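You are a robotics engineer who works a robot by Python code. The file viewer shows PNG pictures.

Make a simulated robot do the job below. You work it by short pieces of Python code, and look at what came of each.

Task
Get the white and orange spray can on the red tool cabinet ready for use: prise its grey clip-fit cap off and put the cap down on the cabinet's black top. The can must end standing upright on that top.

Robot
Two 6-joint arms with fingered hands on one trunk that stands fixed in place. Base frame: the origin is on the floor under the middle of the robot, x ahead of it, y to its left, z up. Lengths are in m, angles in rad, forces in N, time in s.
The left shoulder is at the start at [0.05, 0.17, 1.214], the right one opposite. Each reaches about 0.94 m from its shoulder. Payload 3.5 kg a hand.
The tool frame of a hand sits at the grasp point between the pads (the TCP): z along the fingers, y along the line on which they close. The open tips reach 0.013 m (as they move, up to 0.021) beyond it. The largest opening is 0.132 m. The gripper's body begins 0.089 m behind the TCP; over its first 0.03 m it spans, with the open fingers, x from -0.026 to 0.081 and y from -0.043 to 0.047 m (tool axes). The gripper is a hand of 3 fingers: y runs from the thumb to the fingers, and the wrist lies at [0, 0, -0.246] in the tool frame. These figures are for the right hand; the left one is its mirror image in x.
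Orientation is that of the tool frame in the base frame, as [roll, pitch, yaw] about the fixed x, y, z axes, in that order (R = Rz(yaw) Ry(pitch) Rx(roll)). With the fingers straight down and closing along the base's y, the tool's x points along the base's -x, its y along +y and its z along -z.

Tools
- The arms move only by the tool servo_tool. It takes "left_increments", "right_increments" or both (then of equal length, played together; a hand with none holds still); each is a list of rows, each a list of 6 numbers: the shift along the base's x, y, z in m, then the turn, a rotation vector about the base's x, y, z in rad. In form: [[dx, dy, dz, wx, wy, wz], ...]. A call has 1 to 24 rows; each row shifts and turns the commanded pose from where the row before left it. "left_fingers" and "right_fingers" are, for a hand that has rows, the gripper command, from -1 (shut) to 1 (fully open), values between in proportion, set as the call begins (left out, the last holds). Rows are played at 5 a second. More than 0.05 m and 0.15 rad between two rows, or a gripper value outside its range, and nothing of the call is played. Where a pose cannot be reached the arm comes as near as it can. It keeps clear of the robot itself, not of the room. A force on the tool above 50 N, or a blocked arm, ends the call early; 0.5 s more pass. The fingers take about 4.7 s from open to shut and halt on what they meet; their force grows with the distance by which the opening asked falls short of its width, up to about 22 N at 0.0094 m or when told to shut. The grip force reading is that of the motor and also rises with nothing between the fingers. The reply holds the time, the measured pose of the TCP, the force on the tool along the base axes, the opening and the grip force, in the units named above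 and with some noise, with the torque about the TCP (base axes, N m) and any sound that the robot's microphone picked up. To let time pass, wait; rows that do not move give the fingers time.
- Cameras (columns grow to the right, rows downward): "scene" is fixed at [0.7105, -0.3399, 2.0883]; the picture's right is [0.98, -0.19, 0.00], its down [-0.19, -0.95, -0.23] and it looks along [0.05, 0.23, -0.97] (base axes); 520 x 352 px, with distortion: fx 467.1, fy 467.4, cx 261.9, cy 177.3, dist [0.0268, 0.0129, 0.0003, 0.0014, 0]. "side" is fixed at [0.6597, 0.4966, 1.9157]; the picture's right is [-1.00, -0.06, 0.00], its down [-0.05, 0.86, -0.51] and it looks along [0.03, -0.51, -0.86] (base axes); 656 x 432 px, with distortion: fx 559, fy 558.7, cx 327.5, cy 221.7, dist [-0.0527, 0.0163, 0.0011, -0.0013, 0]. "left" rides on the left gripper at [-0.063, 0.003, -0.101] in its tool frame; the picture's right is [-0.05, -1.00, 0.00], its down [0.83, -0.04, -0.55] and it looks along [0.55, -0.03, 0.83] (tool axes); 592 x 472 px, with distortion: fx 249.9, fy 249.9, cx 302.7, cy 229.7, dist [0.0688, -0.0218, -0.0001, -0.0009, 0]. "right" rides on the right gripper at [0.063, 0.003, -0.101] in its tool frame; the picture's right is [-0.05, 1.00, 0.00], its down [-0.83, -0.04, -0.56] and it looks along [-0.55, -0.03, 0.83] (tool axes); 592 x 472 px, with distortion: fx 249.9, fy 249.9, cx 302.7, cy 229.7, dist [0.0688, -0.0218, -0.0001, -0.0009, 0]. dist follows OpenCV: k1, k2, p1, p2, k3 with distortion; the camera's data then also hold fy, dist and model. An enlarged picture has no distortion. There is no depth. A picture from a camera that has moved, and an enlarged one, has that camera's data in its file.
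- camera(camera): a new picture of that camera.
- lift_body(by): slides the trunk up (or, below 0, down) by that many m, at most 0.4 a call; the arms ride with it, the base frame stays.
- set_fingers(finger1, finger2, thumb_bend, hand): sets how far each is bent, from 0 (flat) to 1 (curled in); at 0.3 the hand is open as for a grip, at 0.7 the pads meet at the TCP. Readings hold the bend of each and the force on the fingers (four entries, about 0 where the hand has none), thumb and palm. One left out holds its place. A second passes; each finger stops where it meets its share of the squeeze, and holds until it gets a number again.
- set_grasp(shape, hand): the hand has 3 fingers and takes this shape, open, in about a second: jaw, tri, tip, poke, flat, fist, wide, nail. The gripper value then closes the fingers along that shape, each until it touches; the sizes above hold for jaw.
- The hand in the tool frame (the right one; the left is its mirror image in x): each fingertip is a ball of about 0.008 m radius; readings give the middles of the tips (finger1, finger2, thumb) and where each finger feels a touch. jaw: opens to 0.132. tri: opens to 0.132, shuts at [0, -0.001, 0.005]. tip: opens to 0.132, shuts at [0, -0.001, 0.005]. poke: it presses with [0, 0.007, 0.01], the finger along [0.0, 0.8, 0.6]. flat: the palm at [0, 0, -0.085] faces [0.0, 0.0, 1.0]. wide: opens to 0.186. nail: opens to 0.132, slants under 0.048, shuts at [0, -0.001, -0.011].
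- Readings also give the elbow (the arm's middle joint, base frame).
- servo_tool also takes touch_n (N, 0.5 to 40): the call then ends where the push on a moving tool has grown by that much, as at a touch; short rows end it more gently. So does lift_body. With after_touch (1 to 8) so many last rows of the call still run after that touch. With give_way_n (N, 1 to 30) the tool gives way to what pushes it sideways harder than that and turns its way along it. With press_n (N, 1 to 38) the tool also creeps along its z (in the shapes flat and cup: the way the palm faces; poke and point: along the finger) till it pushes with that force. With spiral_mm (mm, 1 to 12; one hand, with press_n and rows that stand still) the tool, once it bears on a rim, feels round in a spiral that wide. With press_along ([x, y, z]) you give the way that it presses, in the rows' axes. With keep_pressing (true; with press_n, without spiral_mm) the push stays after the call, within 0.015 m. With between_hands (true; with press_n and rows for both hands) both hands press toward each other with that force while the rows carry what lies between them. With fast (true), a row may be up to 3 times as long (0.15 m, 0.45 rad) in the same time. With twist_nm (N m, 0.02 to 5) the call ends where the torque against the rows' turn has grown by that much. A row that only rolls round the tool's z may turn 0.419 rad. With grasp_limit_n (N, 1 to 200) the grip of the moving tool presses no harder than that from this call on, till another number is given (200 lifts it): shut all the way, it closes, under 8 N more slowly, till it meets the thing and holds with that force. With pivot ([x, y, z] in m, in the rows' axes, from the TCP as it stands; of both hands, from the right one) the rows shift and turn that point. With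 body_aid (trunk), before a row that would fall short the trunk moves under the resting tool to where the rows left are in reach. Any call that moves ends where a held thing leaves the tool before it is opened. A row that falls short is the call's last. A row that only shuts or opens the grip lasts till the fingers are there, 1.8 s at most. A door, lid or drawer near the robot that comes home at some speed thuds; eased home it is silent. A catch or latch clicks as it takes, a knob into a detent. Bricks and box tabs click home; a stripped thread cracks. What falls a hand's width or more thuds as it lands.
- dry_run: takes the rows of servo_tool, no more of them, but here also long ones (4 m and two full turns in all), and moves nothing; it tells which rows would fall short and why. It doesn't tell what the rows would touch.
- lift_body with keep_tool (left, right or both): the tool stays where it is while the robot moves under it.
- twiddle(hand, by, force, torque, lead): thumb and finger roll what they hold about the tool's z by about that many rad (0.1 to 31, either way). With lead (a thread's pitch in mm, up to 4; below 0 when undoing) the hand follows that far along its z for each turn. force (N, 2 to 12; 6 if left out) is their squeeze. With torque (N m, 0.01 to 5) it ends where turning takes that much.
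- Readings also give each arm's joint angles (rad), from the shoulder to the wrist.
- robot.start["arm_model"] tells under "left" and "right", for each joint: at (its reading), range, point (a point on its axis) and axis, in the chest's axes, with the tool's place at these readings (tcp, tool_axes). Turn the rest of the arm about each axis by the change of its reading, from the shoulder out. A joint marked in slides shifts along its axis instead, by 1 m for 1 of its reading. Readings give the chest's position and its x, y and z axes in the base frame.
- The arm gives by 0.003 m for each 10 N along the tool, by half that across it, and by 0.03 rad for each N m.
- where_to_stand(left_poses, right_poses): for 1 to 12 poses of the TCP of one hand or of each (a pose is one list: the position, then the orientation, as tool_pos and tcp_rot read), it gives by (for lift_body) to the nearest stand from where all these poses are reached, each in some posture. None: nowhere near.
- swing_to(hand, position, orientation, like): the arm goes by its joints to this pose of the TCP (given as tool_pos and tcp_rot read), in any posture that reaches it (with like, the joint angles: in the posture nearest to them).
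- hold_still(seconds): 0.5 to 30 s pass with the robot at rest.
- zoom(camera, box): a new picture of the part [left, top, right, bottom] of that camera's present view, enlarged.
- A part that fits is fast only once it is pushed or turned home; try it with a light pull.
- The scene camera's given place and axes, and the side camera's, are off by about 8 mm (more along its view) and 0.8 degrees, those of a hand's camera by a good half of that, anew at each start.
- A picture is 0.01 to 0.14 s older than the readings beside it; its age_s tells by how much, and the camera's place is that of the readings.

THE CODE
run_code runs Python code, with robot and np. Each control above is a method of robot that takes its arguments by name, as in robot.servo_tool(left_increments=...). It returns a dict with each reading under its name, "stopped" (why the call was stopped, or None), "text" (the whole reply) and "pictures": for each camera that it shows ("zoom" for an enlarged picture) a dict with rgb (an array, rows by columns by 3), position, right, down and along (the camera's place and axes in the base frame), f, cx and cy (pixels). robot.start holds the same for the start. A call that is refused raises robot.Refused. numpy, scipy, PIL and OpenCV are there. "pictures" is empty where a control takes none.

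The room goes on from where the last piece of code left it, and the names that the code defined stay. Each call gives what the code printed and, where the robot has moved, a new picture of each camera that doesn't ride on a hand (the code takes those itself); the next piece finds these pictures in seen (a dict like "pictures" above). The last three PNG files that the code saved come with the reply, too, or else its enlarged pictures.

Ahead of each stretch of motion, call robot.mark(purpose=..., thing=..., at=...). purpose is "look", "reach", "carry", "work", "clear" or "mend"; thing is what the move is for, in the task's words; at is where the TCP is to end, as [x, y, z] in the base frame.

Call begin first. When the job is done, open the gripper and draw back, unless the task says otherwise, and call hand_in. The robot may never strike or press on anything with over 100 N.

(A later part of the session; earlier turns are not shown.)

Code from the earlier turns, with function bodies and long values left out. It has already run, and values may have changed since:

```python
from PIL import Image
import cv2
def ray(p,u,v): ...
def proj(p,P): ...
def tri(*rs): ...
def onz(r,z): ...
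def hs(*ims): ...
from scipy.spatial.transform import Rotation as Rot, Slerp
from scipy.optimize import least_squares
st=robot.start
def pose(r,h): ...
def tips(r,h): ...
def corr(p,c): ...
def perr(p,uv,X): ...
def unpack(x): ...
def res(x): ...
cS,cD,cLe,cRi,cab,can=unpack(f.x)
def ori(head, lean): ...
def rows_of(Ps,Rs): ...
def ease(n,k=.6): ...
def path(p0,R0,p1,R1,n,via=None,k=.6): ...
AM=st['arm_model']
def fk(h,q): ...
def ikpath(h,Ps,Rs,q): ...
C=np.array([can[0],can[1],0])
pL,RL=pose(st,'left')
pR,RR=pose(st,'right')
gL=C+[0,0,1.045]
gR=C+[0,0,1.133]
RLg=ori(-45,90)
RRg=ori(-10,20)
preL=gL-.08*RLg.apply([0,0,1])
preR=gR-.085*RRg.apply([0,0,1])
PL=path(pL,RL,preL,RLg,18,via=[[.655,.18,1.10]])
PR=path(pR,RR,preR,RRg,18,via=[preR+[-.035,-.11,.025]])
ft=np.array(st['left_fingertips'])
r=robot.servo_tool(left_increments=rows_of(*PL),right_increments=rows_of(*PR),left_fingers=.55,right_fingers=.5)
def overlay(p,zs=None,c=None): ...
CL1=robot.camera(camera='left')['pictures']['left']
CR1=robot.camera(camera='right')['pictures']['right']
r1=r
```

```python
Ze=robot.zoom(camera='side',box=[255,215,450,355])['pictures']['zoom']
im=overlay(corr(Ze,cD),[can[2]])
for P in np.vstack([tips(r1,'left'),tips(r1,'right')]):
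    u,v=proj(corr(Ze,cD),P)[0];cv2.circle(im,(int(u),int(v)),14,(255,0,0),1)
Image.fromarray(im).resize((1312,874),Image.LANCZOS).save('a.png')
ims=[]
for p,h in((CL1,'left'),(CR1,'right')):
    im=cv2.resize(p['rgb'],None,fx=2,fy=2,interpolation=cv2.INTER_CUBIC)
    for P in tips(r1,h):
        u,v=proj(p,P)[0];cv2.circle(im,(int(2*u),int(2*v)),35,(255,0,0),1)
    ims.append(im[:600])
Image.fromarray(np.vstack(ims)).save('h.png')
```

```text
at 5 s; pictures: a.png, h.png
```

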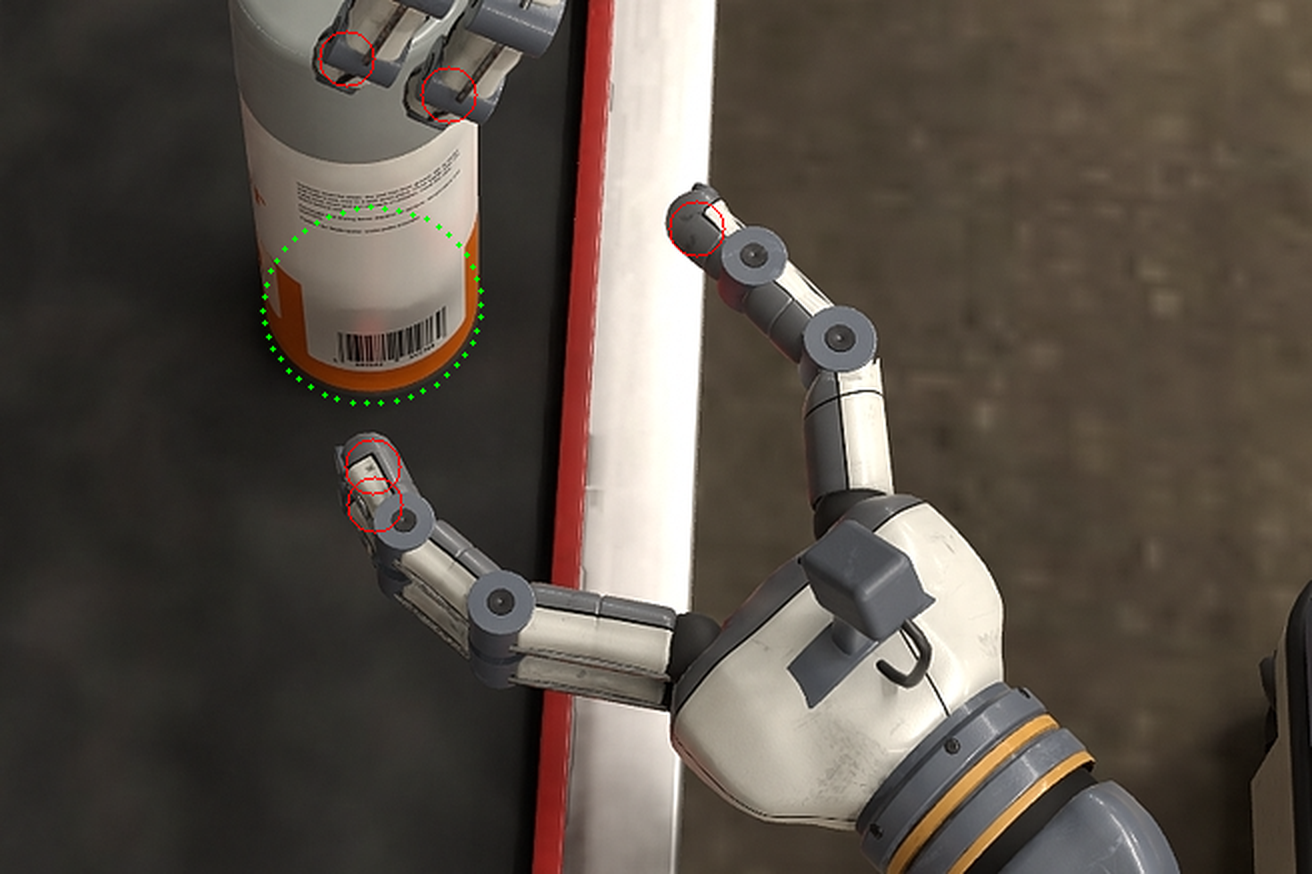

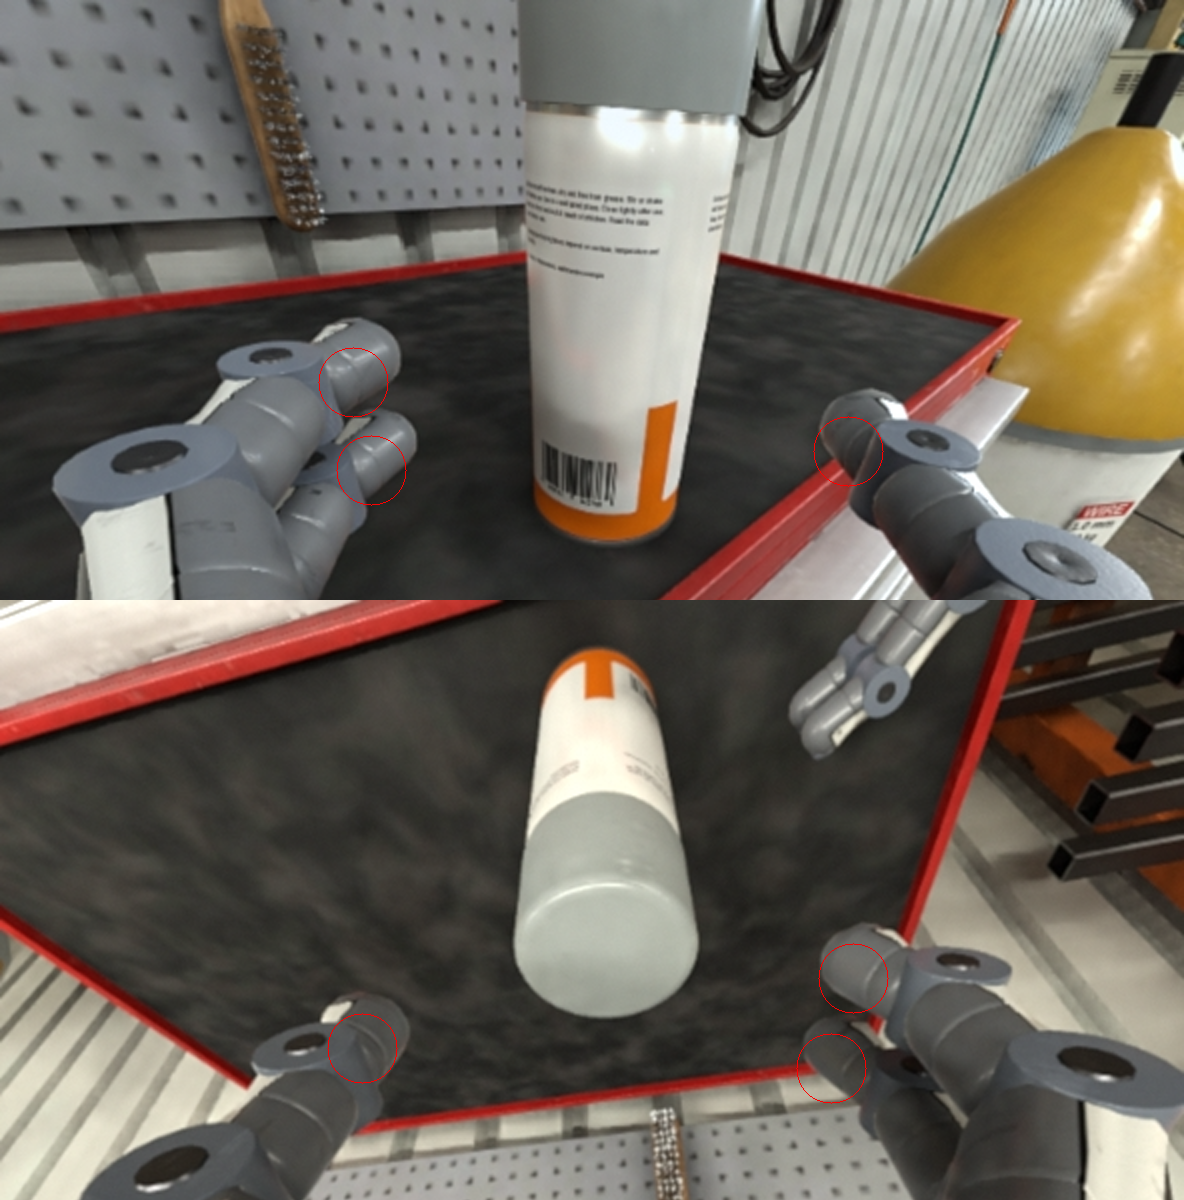

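```python
def show(r,hs_=('left','right')):
    print('t',r['time_s'],'stopped',r['stopped'])
    for l in r['text'].split('\n'):
        if not any(k in l for k in('elbow','joint','chest','trunk','time_s')) and not any(l.startswith(h) for h in('left','right') if h not in hs_): print(' ',l)
robot.mark(purpose='reach',thing='spray can',at=list(map(float,gL)))
P=path(preL,RLg,gL,RLg,7)
r=robot.servo_tool(left_increments=rows_of(*P),left_fingers=.35);show(r,('left',))
if not r['stopped'] and max(r['left_finger forces'])<1:
    r=robot.servo_tool(left_increments=[[0]*6]*2,left_fingers=-1);show(r,('left',))
CL2=robot.camera(camera='left')['pictures']['left'];CR2=robot.camera(camera='right')['pictures']['right']
Image.fromarray(hs(overlay(CL2),overlay(CR2))).save('h.png')
```

```text
t 6.7 stopped None
  left_tool_pos: [0.7293, 0.0236, 1.0464]
  left_tcp_rot: [-2.345, 1.569, -3.128]
  left_ft_force: [-0.6, -0.8, 0.5]
  left_wrist_torque: [0.02, 0.02, 0.02]
  left_gripper_width: 0.0877
  left_grasp_force: 0.2
  left_shape: jaw
  left_bend: [0.43, 0.43, 0.43]
  left_finger forces: [0.0, 0.0, 0.1, 0.1, 0.0, 0.1]
  left_fingertips: [[-0.0123, 0.052, 0.0052], [0.0122, 0.0512, 0.0055], [0.0001, -0.0547, 0.0039]]
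t 9.4 stopped None
  left_tool_pos: [0.729, 0.024, 1.0461]
  left_tcp_rot: [-2.168, 1.567, -2.951]
  left_ft_force: [0.6, -0.4, 1.8]
  left_mean force: [0.31, -0.2, 0.1]
  left_wrist_torque: [-0.02, -0.02, 0.03]
  left_gripper_width: 0.0578
  left_grasp_force: 21.8
  left_shape: jaw
  left_bend: [0.53, 0.53, 0.52]
  left_finger forces: [10.2, 10.2, 0.0, 0.0, 20.3, 0.0]
  left_fingertips: [[-0.0112, 0.036, 0.0044], [0.0116, 0.0363, 0.0051], [-0.0002, -0.0394, 0.0037]]
  left_touch: [[-0.0115, 0.0316, 0.0039], [0.0117, 0.0309, 0.0041], [-0.0002, -0.0333, 0.0037]]
at 9 s; pictures: scene, side, h.png
```

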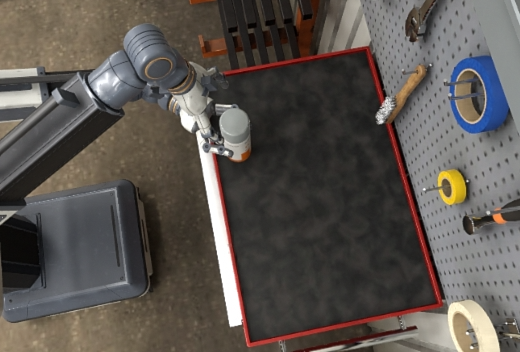

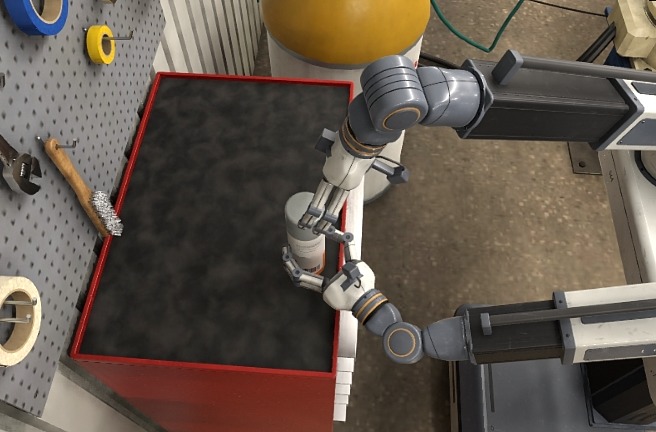

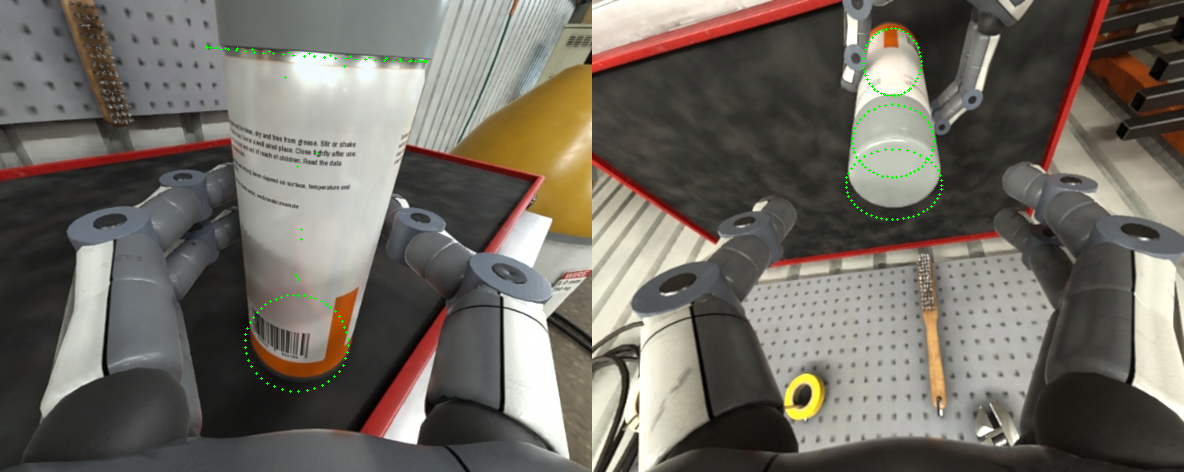

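```python
rLhold=r
pr=(np.array(r['right_tool_pos'])+np.array(r1['right_tool_pos']))/2
gR=np.array([.7275,.0245,1.132]);print(pr)
robot.mark(purpose='reach',thing='grey cap',at=list(map(float,gR)))
P=path(pr,RRg,gR,RRg,7)
r=robot.servo_tool(right_increments=rows_of(*P),right_fingers=.3);show(r,('right',))
CL3=robot.camera(camera='left')['pictures']['left'];CR3=robot.camera(camera='right')['pictures']['right']
Image.fromarray(hs(CL3['rgb'],overlay(CR3))).save('h.png')
Zs=robot.zoom(camera='side',box=[235,175,385,300])['pictures']['zoom'];Zt=robot.zoom(camera='scene',box=[185,85,285,175])['pictures']['zoom']
Image.fromarray(hs(Zs['rgb'],Zt['rgb'])).save('a.png')
```

```text
[0.6994 0.032  1.214 ]
t 11.2 stopped None
  right_tool_pos: [0.7276, 0.0227, 1.1327]
  right_tcp_rot: [-3.138, 0.347, 2.973]
  right_ft_force: [-0.1, -0.3, -0.4]
  right_wrist_torque: [0.0, 0.0, -0.01]
  right_gripper_width: 0.0852
  right_grasp_force: 0.0
  right_shape: jaw
  right_bend: [0.44, 0.44, 0.44]
  right_finger forces: [0.0, 0.1, 0.0, 0.1, 0.0, 0.0]
  right_fingertips: [[0.0121, 0.0512, 0.0051], [-0.0117, 0.0514, 0.0049], [0.0003, -0.0519, 0.004]]
at 11 s; pictures: scene, side, h.png, a.png
```

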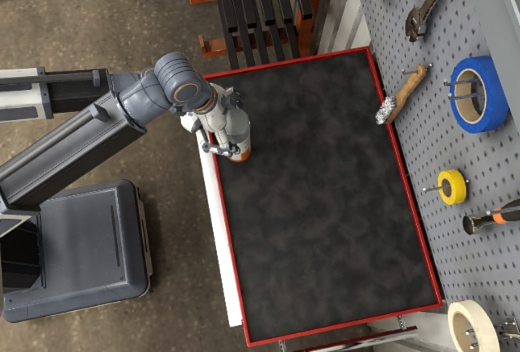

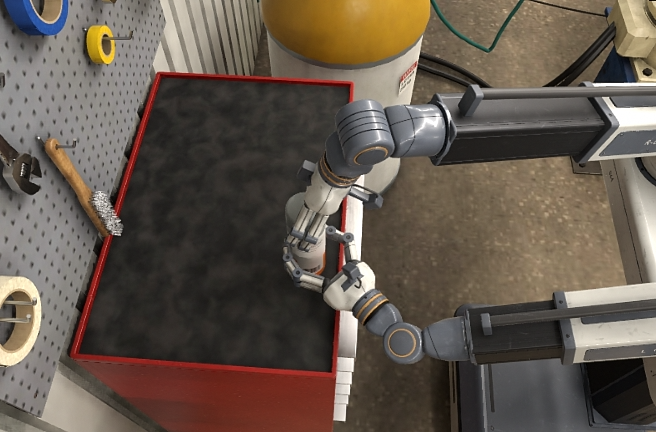

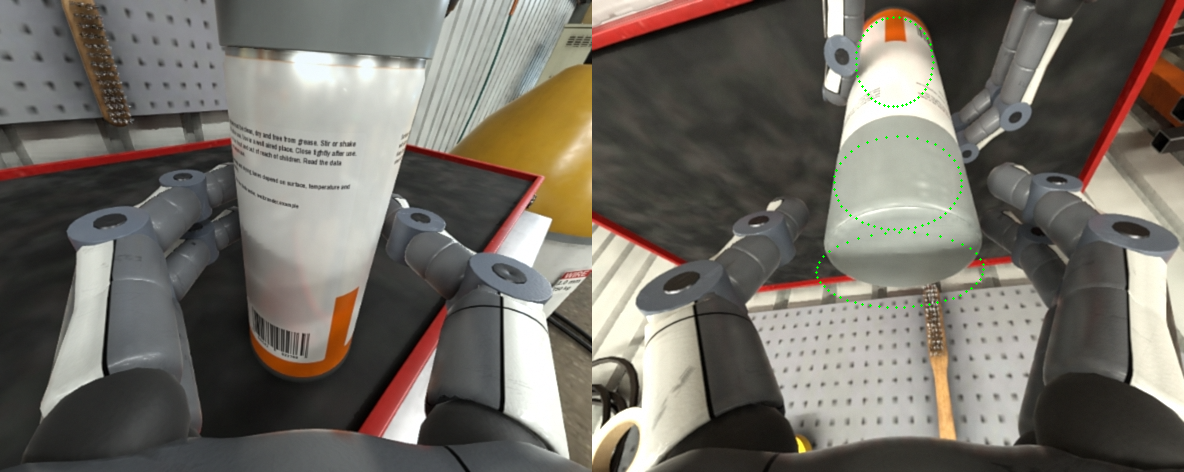

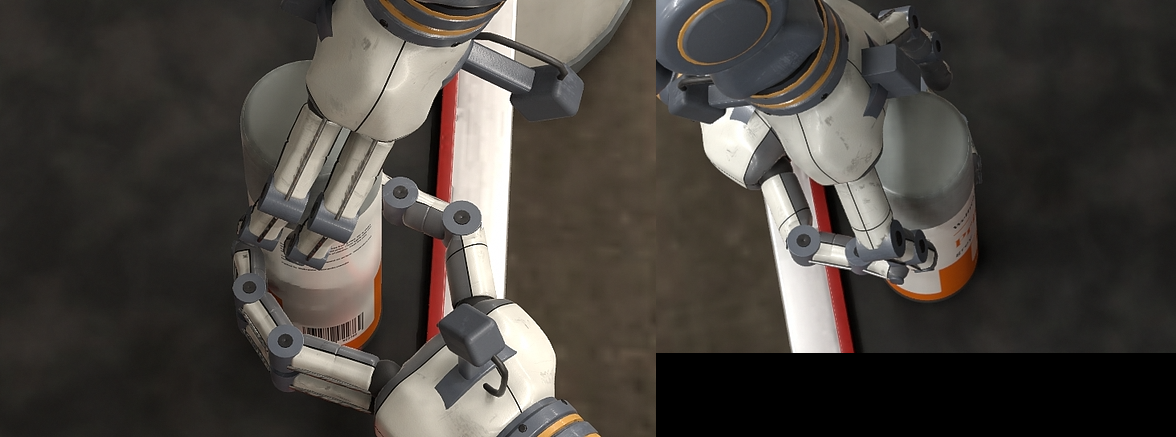

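```python
r=robot.servo_tool(right_increments=[[0]*6]*2,right_fingers=-1);show(r);rGrip=r
CL4=robot.camera(camera='left')['pictures']['left'];CR4=robot.camera(camera='right')['pictures']['right']
Image.fromarray(hs(CL4['rgb'],CR4['rgb'])).save('h.png')
```

```text
t 13.2 stopped None
  left_tool_pos: [0.7287, 0.0249, 1.0458]
  left_tcp_rot: [-2.402, 1.57, 3.098]
  left_ft_force: [1.0, 0.5, 1.8]
  left_mean force: [0.53, -0.38, 2.0]
  left_wrist_torque: [0.0, 0.0, -0.03]
  left_gripper_width: 0.0578
  left_grasp_force: 22.3
  left_shape: jaw
  left_bend: [0.53, 0.53, 0.52]
  left_finger forces: [10.1, 10.1, 0.1, 0.1, 20.5, 0.0]
  left_fingertips: [[-0.0112, 0.036, 0.0044], [0.0116, 0.0363, 0.0051], [-0.0002, -0.0394, 0.0037]]
  left_touch: [[-0.0118, 0.0319, 0.0044], [0.0121, 0.0307, 0.004], [0.0005, -0.0331, 0.0031]]
  right_tool_pos: [0.7276, 0.023, 1.1325]
  right_tcp_rot: [-3.138, 0.347, 2.973]
  right_ft_force: [0.0, 1.3, 0.6]
  right_mean force: [0.24, 0.21, 0.06]
  right_wrist_torque: [0.02, 0.01, 0.03]
  right_gripper_width: 0.057
  right_grasp_force: 22.0
  right_shape: jaw
  right_bend: [0.51, 0.53, 0.53]
  right_finger forces: [10.2, 10.2, 0.0, 0.1, 19.8, 0.0]
  right_fingertips: [[0.0113, 0.0397, 0.0054], [-0.0117, 0.0367, 0.0054], [0.0, -0.0366, 0.0045]]
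  right_touch: [[0.0106, 0.0331, 0.0059], [-0.01, 0.0319, 0.0046], [0.0011, -0.0311, 0.0044]]
at 13 s; pictures: scene, side, h.png
```

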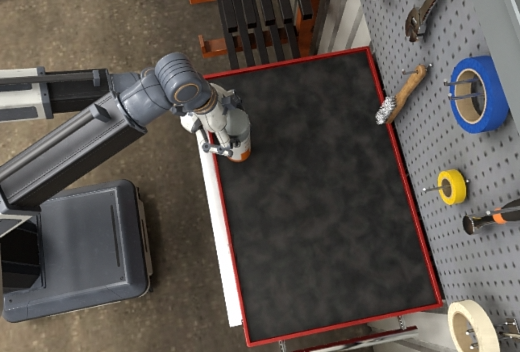

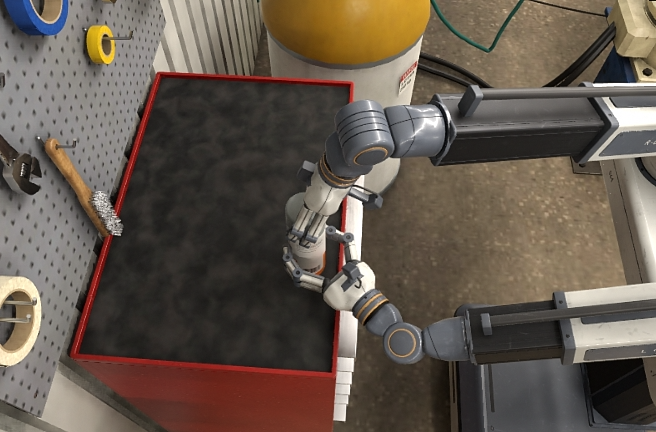

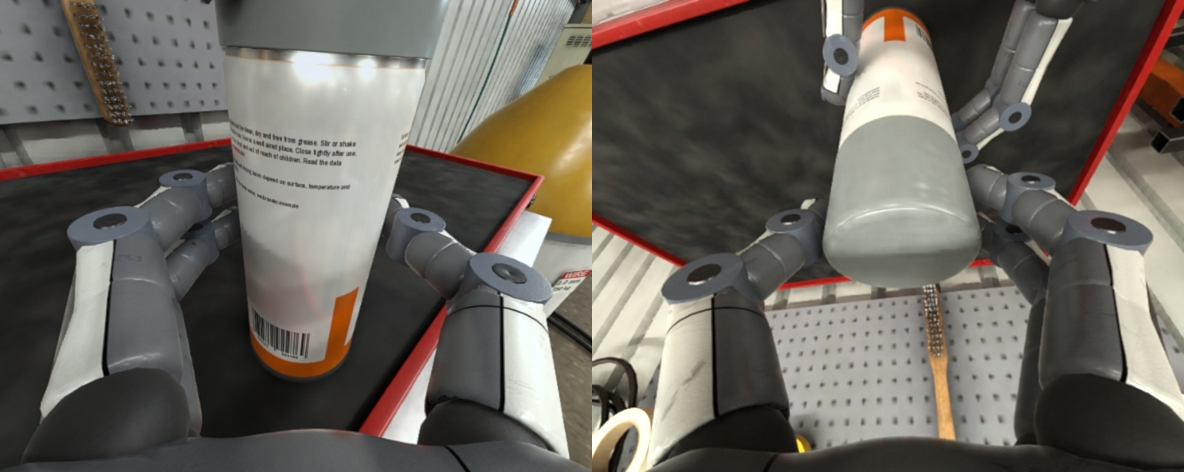

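```python
robot.mark(purpose='work',thing='grey cap',at=[.7276,.02,1.19])
ax=np.array([np.cos(np.radians(-20)),np.sin(np.radians(-20)),0])
piv=np.array([-.003,0,-.025])+.033*np.array([ax[1],-ax[0],0])
r=robot.servo_tool(right_increments=[[0,0,.0012,*map(float,ax*.012)]]*6,pivot=list(map(float,piv)));show(r)
CL5=robot.camera(camera='left')['pictures']['left'];CR5=robot.camera(camera='right')['pictures']['right']
Image.fromarray(hs(CL5['rgb'],CR5['rgb'])).save('h.png')
```

```text
t 14.9 stopped None
  left_tool_pos: [0.7288, 0.0254, 1.0458]
  left_tcp_rot: [-2.396, 1.569, 3.101]
  left_ft_force: [0.0, -0.1, 2.3]
  left_wrist_torque: [0.02, -0.01, -0.01]
  left_gripper_width: 0.0578
  left_grasp_force: 22.5
  left_shape: jaw
  left_bend: [0.53, 0.53, 0.52]
  left_finger forces: [10.5, 10.1, 0.1, 0.0, 20.4, 0.0]
  left_fingertips: [[-0.0112, 0.036, 0.0044], [0.0116, 0.0363, 0.0051], [-0.0002, -0.0394, 0.0037]]
  left_touch: [[-0.0112, 0.0308, 0.0039], [0.0125, 0.0312, 0.004], [0.0001, -0.033, 0.0033]]
  right_tool_pos: [0.7253, 0.0213, 1.1429]
  right_tcp_rot: [3.067, 0.361, 2.941]
  right_ft_force: [-0.6, -0.3, 0.3]
  right_wrist_torque: [0.03, 0.01, 0.0]
  right_gripper_width: 0.0573
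  right_grasp_force: 21.8
  right_shape: jaw
  right_bend: [0.51, 0.53, 0.53]
  right_finger forces: [11.2, 10.5, 0.0, 0.1, 21.5, 0.1]
  right_fingertips: [[0.0113, 0.0397, 0.0054], [-0.0117, 0.0367, 0.0054], [0.0006, -0.0357, 0.0046]]
  right_touch: [[0.0118, 0.0336, 0.0052], [-0.0109, 0.0318, 0.0055], [0.0008, -0.0309, 0.0038]]
  heard: pop
at 15 s; pictures: scene, side, h.png
```

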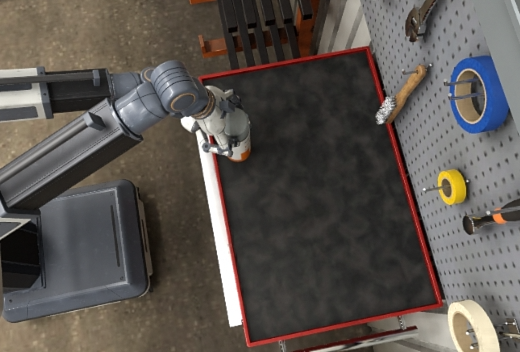

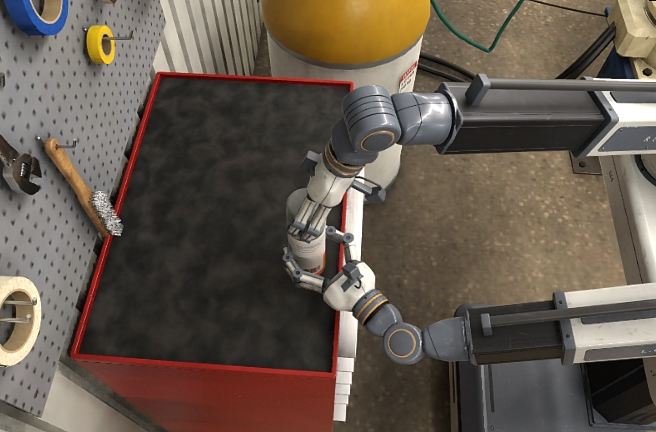

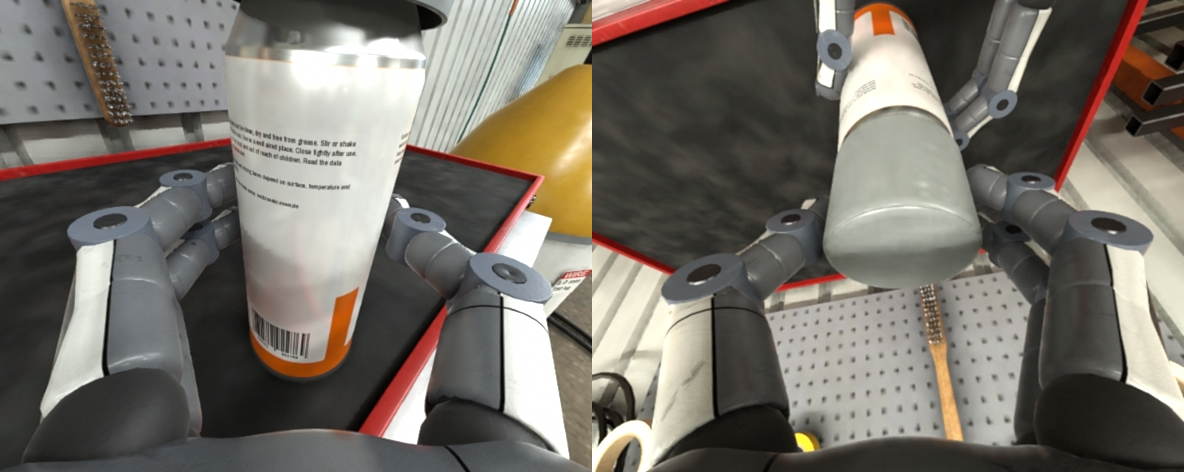

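```python
from scipy.interpolate import PchipInterpolator
p0,R0=pose(r,'right');Rg=pose(rGrip,'right')[1]
dest=np.array([.765,-.15,.9835])
def wpath(W,R0,R1,n,k=.8,rf=1.):
    W=np.array(W);d=np.r_[0,np.cumsum(np.linalg.norm(np.diff(W,axis=0),axis=1))];s=ease(n,k)
    w=(R1*R0.inv()).as_rotvec()
    return list(PchipInterpolator(d/d[-1],W)(s)),[Rot.from_rotvec(w*min(1,t/rf))*R0 for t in s]
P=wpath([p0,[.7265,.0222,1.192],[.729,.003,1.211],[.739,-.055,1.207],[.755,-.122,1.155],[.764,-.148,1.07],dest+[0,0,.013]],R0,Rg,22,rf=.2)
rows=rows_of(*P);d=robot.dry_run(right_increments=rows)['text'];print(d);print(np.array(P[0]))
if 'every row is in reach' in d:
    robot.mark(purpose='carry',thing='grey cap',at=list(map(float,dest)))
    r=robot.servo_tool(right_increments=rows);show(r)
    CL6=robot.camera(camera='left')['pictures']['left'];CR6=robot.camera(camera='right')['pictures']['right']
    Image.fromarray(hs(CL6['rgb'],CR6['rgb'])).save('h.png')
```

```text
every row is in reach
right fingertips at the last pose, as now bent (base frame): [[0.763, -0.109, 0.987], [0.784, -0.115, 0.995], [0.761, -0.185, 0.992]]
[[ 0.7253  0.0213  1.1429]
 [ 0.7253  0.0216  1.1492]
 [ 0.7254  0.0219  1.159 ]
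 [ 0.7257  0.0221  1.1713]
 [ 0.7262  0.0222  1.185 ]
 [ 0.7271  0.019   1.1999]
 [ 0.7291  0.0023  1.211 ]
 [ 0.7322 -0.0175  1.2104]
 [ 0.7363 -0.0408  1.2086]
 [ 0.7406 -0.0625  1.2053]
 [ 0.7453 -0.0842  1.1945]
 [ 0.7502 -0.1044  1.1776]
 [ 0.7543 -0.1197  1.1587]
 [ 0.7575 -0.1299  1.1394]
 [ 0.7605 -0.1385  1.1173]
 [ 0.7627 -0.1446  1.0947]
 [ 0.7639 -0.1478  1.0735]
 [ 0.7643 -0.1487  1.0547]
 [ 0.7647 -0.1493  1.0377]
 [ 0.7649 -0.1497  1.0229]
 [ 0.765  -0.1499  1.0109]
 [ 0.765  -0.15    1.0019]
 [ 0.765  -0.15    0.9965]]
t 19.6 stopped None
  left_tool_pos: [0.7288, 0.0253, 1.0458]
  left_tcp_rot: [-2.474, 1.569, 3.028]
  left_ft_force: [-0.6, 0.1, 1.7]
  left_wrist_torque: [0.0, -0.05, -0.04]
  left_gripper_width: 0.0577
  left_grasp_force: 22.0
  left_shape: jaw
  left_bend: [0.53, 0.53, 0.52]
  left_finger forces: [10.6, 10.2, 0.0, 0.1, 20.4, 0.0]
  left_fingertips: [[-0.0112, 0.036, 0.0044], [0.0116, 0.0363, 0.0051], [-0.0002, -0.0394, 0.0037]]
  left_touch: [[-0.0124, 0.0314, 0.004], [0.0111, 0.0309, 0.0042], [0.0, -0.0324, 0.0024]]
  right_tool_pos: [0.7649, -0.1489, 0.9954]
  right_tcp_rot: [-3.136, 0.347, 2.972]
  right_ft_force: [0.6, -0.3, -0.2]
  right_wrist_torque: [-0.03, -0.03, -0.03]
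  right_gripper_width: 0.0573
  right_grasp_force: 21.7
  right_shape: jaw
  right_bend: [0.51, 0.53, 0.53]
  right_finger forces: [11.4, 10.5, 0.1, 0.0, 21.4, 0.1]
  right_fingertips: [[0.0113, 0.0397, 0.0054], [-0.0117, 0.0367, 0.0054], [0.0006, -0.0357, 0.0046]]
  right_touch: [[0.011, 0.0338, 0.0042], [-0.0095, 0.0316, 0.0049], [0.0008, -0.0303, 0.0037]]
at 20 s; pictures: scene, side, h.png
```

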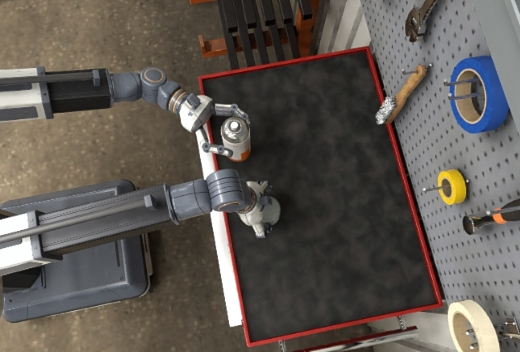

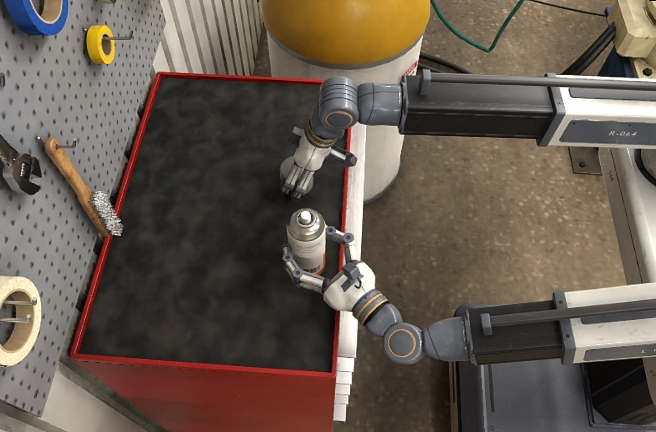

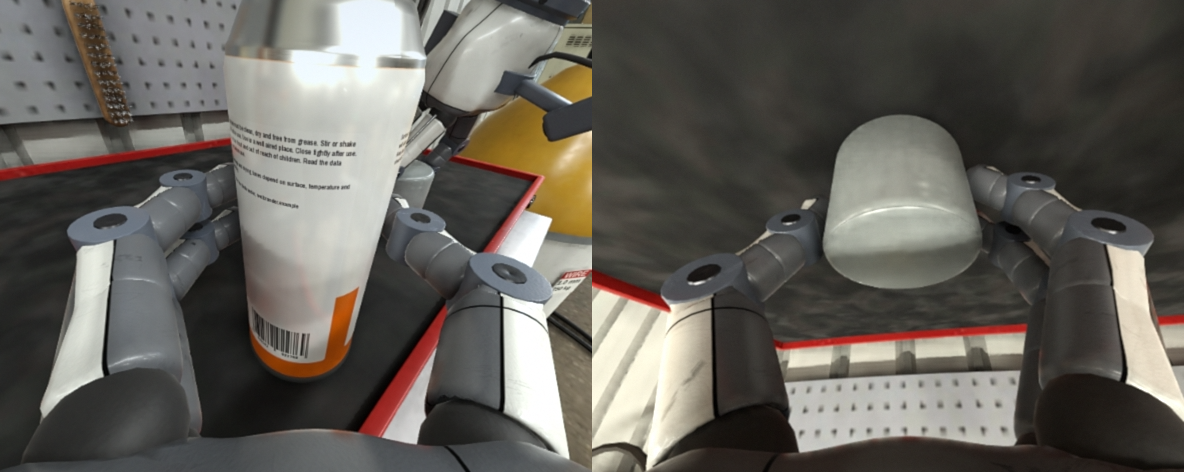

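```python
r=robot.servo_tool(right_increments=[[0,0,-.003,0,0,0]]*2+[[0,0,-.0015,0,0,0]]*9,touch_n=2.5);show(r)
```

```text
t 21.7 stopped stopped in row 8 (right hand): the force on the tool changed by as much as was asked; the commanded pose now lies on the row's line, as far along as the tool got
  left_tool_pos: [0.7288, 0.0253, 1.0458]
  left_tcp_rot: [-2.496, 1.569, 3.005]
  left_ft_force: [0.9, 0.5, 2.3]
  left_wrist_torque: [-0.01, -0.01, 0.01]
  left_gripper_width: 0.0577
  left_grasp_force: 22.2
  left_shape: jaw
  left_bend: [0.53, 0.53, 0.52]
  left_finger forces: [10.7, 10.3, 0.1, 0.0, 20.5, 0.0]
  left_fingertips: [[-0.0112, 0.036, 0.0044], [0.0116, 0.0363, 0.0051], [-0.0002, -0.0394, 0.0037]]
  left_touch: [[-0.0116, 0.0309, 0.0037], [0.0118, 0.031, 0.0039], [0.0005, -0.0333, 0.0024]]
  right_tool_pos: [0.7663, -0.1499, 0.9861]
  right_tcp_rot: [-3.136, 0.347, 2.972]
  right_ft_force: [-0.5, -0.2, 0.4]
  right_wrist_torque: [0.01, 0.0, -0.03]
  right_gripper_width: 0.0572
  right_grasp_force: 22.0
  right_shape: jaw
  right_bend: [0.52, 0.53, 0.53]
  right_finger forces: [11.5, 10.7, 0.1, 0.0, 22.0, 0.0]
  right_fingertips: [[0.0113, 0.0397, 0.0054], [-0.0117, 0.0367, 0.0054], [0.0006, -0.0357, 0.0046]]
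  right_touch: [[0.011, 0.033, 0.0059], [-0.0102, 0.0316, 0.0048], [0.0008, -0.0315, 0.0038]]
  stopped in row 8 (right hand): the force on the tool changed by as much as was asked; the commanded pose now lies on the row's line, as far along as the tool got
at 22 s; pictures: scene, side
```

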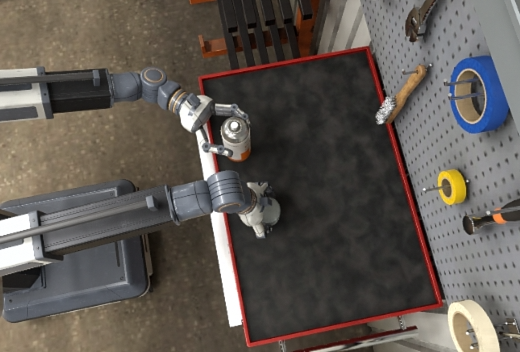

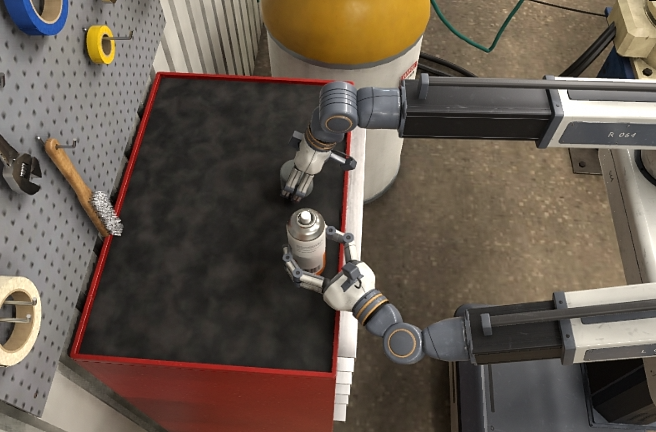

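```python
pl,Rl=pose(r,'left');pr,Rr=pose(r,'right')
eL=pl-.13*RLg.apply([0,0,1])+[0,0,.02];eR=pr+[-.06,-.01,.16]
PL=path(pl,Rl,eL,Rl,9);PR=path(pr,Rr,eR,Rr,9,via=[pr+[-.015,0,.08]])
d=robot.dry_run(left_increments=rows_of(*PL),right_increments=rows_of(*PR))['text'];print(d)
if 'every row is in reach' in d:
    robot.mark(purpose='clear',thing='grey cap and spray can',at=list(map(float,eR)))
    r=robot.servo_tool(left_increments=[[0]*6],right_increments=[[0]*6],left_fingers=.4,right_fingers=.4);show(r)
    if min(r['left_gripper_width'],r['right_gripper_width'])>.078:
        r=robot.servo_tool(left_increments=rows_of(*PL),right_increments=rows_of(*PR),left_fingers=1,right_fingers=1);show(r)
Zs=robot.zoom(camera='side',box=[220,140,400,295])['pictures']['zoom'];Zt=robot.zoom(camera='scene',box=[180,100,330,240])['pictures']['zoom']
Image.fromarray(hs(Zs['rgb'],Zt['rgb'])).save('a.png')
Image.fromarray(hs(robot.camera(camera='left')['pictures']['left']['rgb'],robot.camera(camera='right')['pictures']['right']['rgb'])).save('h.png')
```

```text
every row is in reach
left fingertips at the last pose, as now bent (base frame): [[0.665, 0.139, 1.078], [0.665, 0.139, 1.054], [0.612, 0.087, 1.066]]
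right fingertips at the last pose, as now bent (base frame): [[0.703, -0.119, 1.136], [0.724, -0.125, 1.144], [0.701, -0.195, 1.141]]
t 23.2 stopped None
  left_tool_pos: [0.729, 0.0253, 1.0457]
  left_tcp_rot: [-2.544, 1.568, 2.956]
  left_ft_force: [0.1, -0.3, -0.3]
  left_mean force: [0.12, 0.24, 0.5]
  left_wrist_torque: [0.0, 0.03, 0.0]
  left_gripper_width: 0.0913
  left_grasp_force: 0.0
  left_shape: jaw
  left_bend: [0.42, 0.42, 0.43]
  left_finger forces: [0.1, 0.0, 0.1, 0.0, 0.1, 0.0]
  left_fingertips: [[-0.0125, 0.0543, 0.0046], [0.0127, 0.0536, 0.0055], [-0.0007, -0.0553, 0.0043]]
  right_tool_pos: [0.7665, -0.1497, 0.9856]
  right_tcp_rot: [-3.136, 0.347, 2.972]
  right_ft_force: [-1.0, 0.6, -0.5]
  right_mean force: [0.03, 0.02, -0.03]
  right_wrist_torque: [0.0, -0.02, 0.05]
  right_gripper_width: 0.0914
  right_grasp_force: 0.1
  right_shape: jaw
  right_bend: [0.42, 0.42, 0.43]
  right_finger forces: [0.0, 0.0, 0.1, 0.0, 0.0, 0.1]
  right_fingertips: [[0.0115, 0.0538, 0.0043], [-0.0118, 0.0544, 0.0052], [0.0, -0.0553, 0.004]]
t 25.5 stopped None
  left_tool_pos: [0.6369, 0.1195, 1.0657]
  left_tcp_rot: [-2.392, 1.567, 3.107]
  left_ft_force: [-0.4, 0.2, -0.2]
  left_wrist_torque: [0.01, -0.01, -0.01]
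  left_gripper_width: 0.132
  left_grasp_force: 0.1
  left_shape: jaw
  left_bend: [0.3, 0.3, 0.3]
  left_finger forces: [0.1, 0.1, 0.1, 0.1, 0.0, 0.0]
  left_fingertips: [[-0.0121, 0.0741, 0.0065], [0.0121, 0.0741, 0.006], [-0.0004, -0.0756, 0.0043]]
  right_tool_pos: [0.7055, -0.1591, 1.1441]
  right_tcp_rot: [-3.136, 0.347, 2.972]
  right_ft_force: [0.3, 0.0, -0.8]
  right_wrist_torque: [-0.02, -0.01, 0.02]
  right_gripper_width: 0.1319
  right_grasp_force: 0.2
  right_shape: jaw
  right_bend: [0.3, 0.3, 0.28]
  right_finger forces: [0.1, 0.0, 0.0, 0.0, 0.0, 0.0]
  right_fingertips: [[0.0111, 0.0735, 0.0052], [-0.0114, 0.0735, 0.0049], [0.0002, -0.0764, 0.0035]]
at 26 s; pictures: scene, side, a.png, h.png
```

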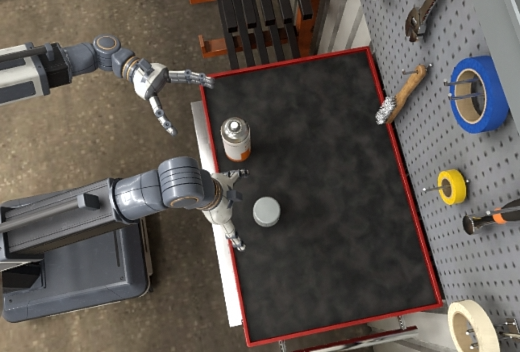

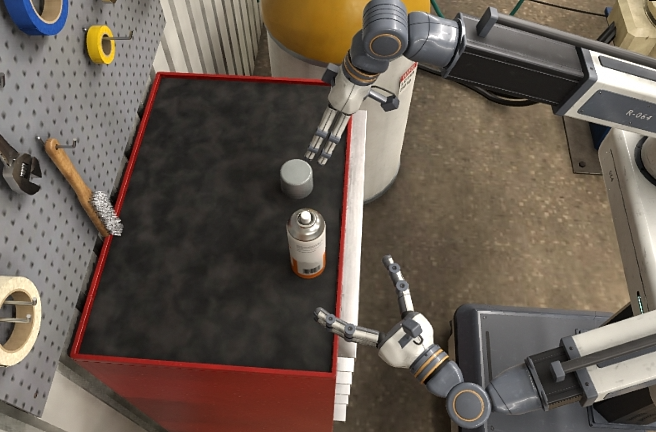

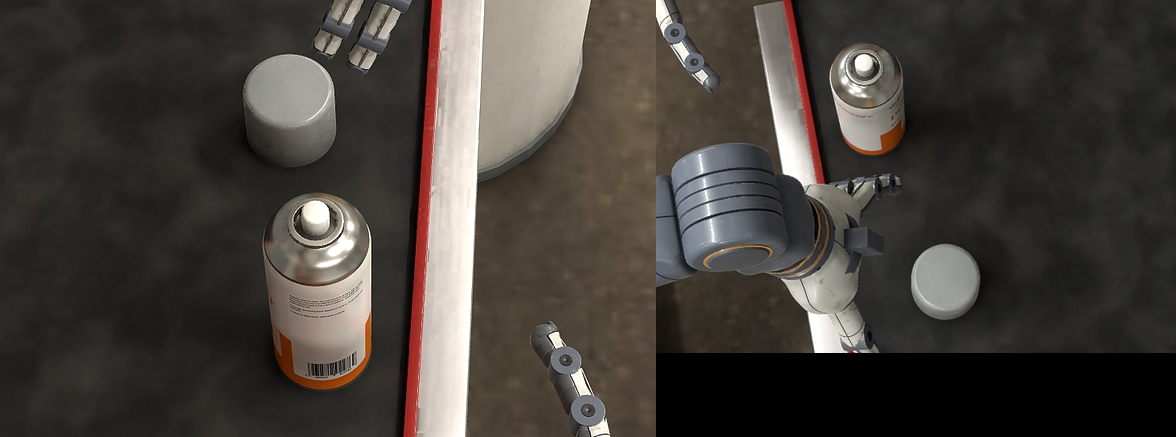

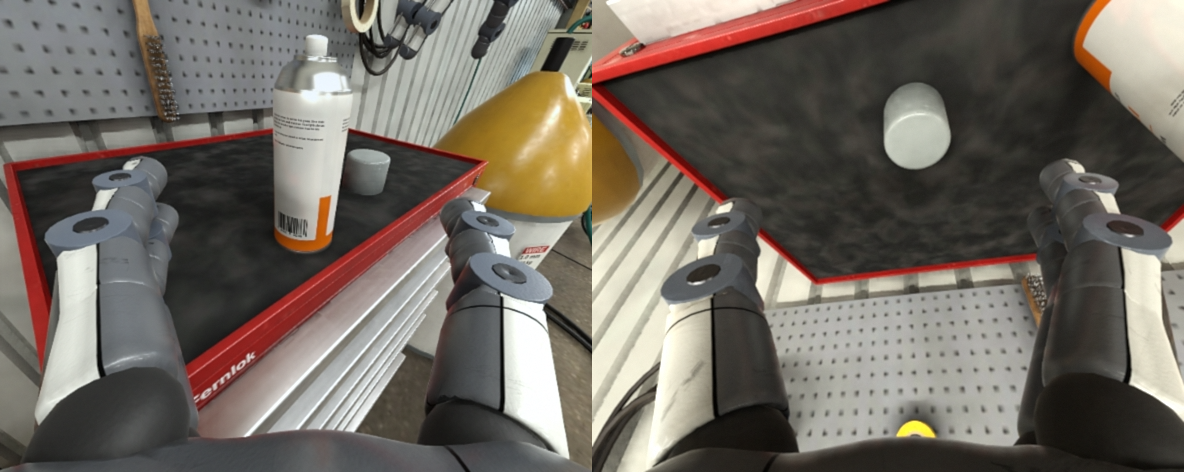

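Request:
hand_in()

```text
Handed in.
```

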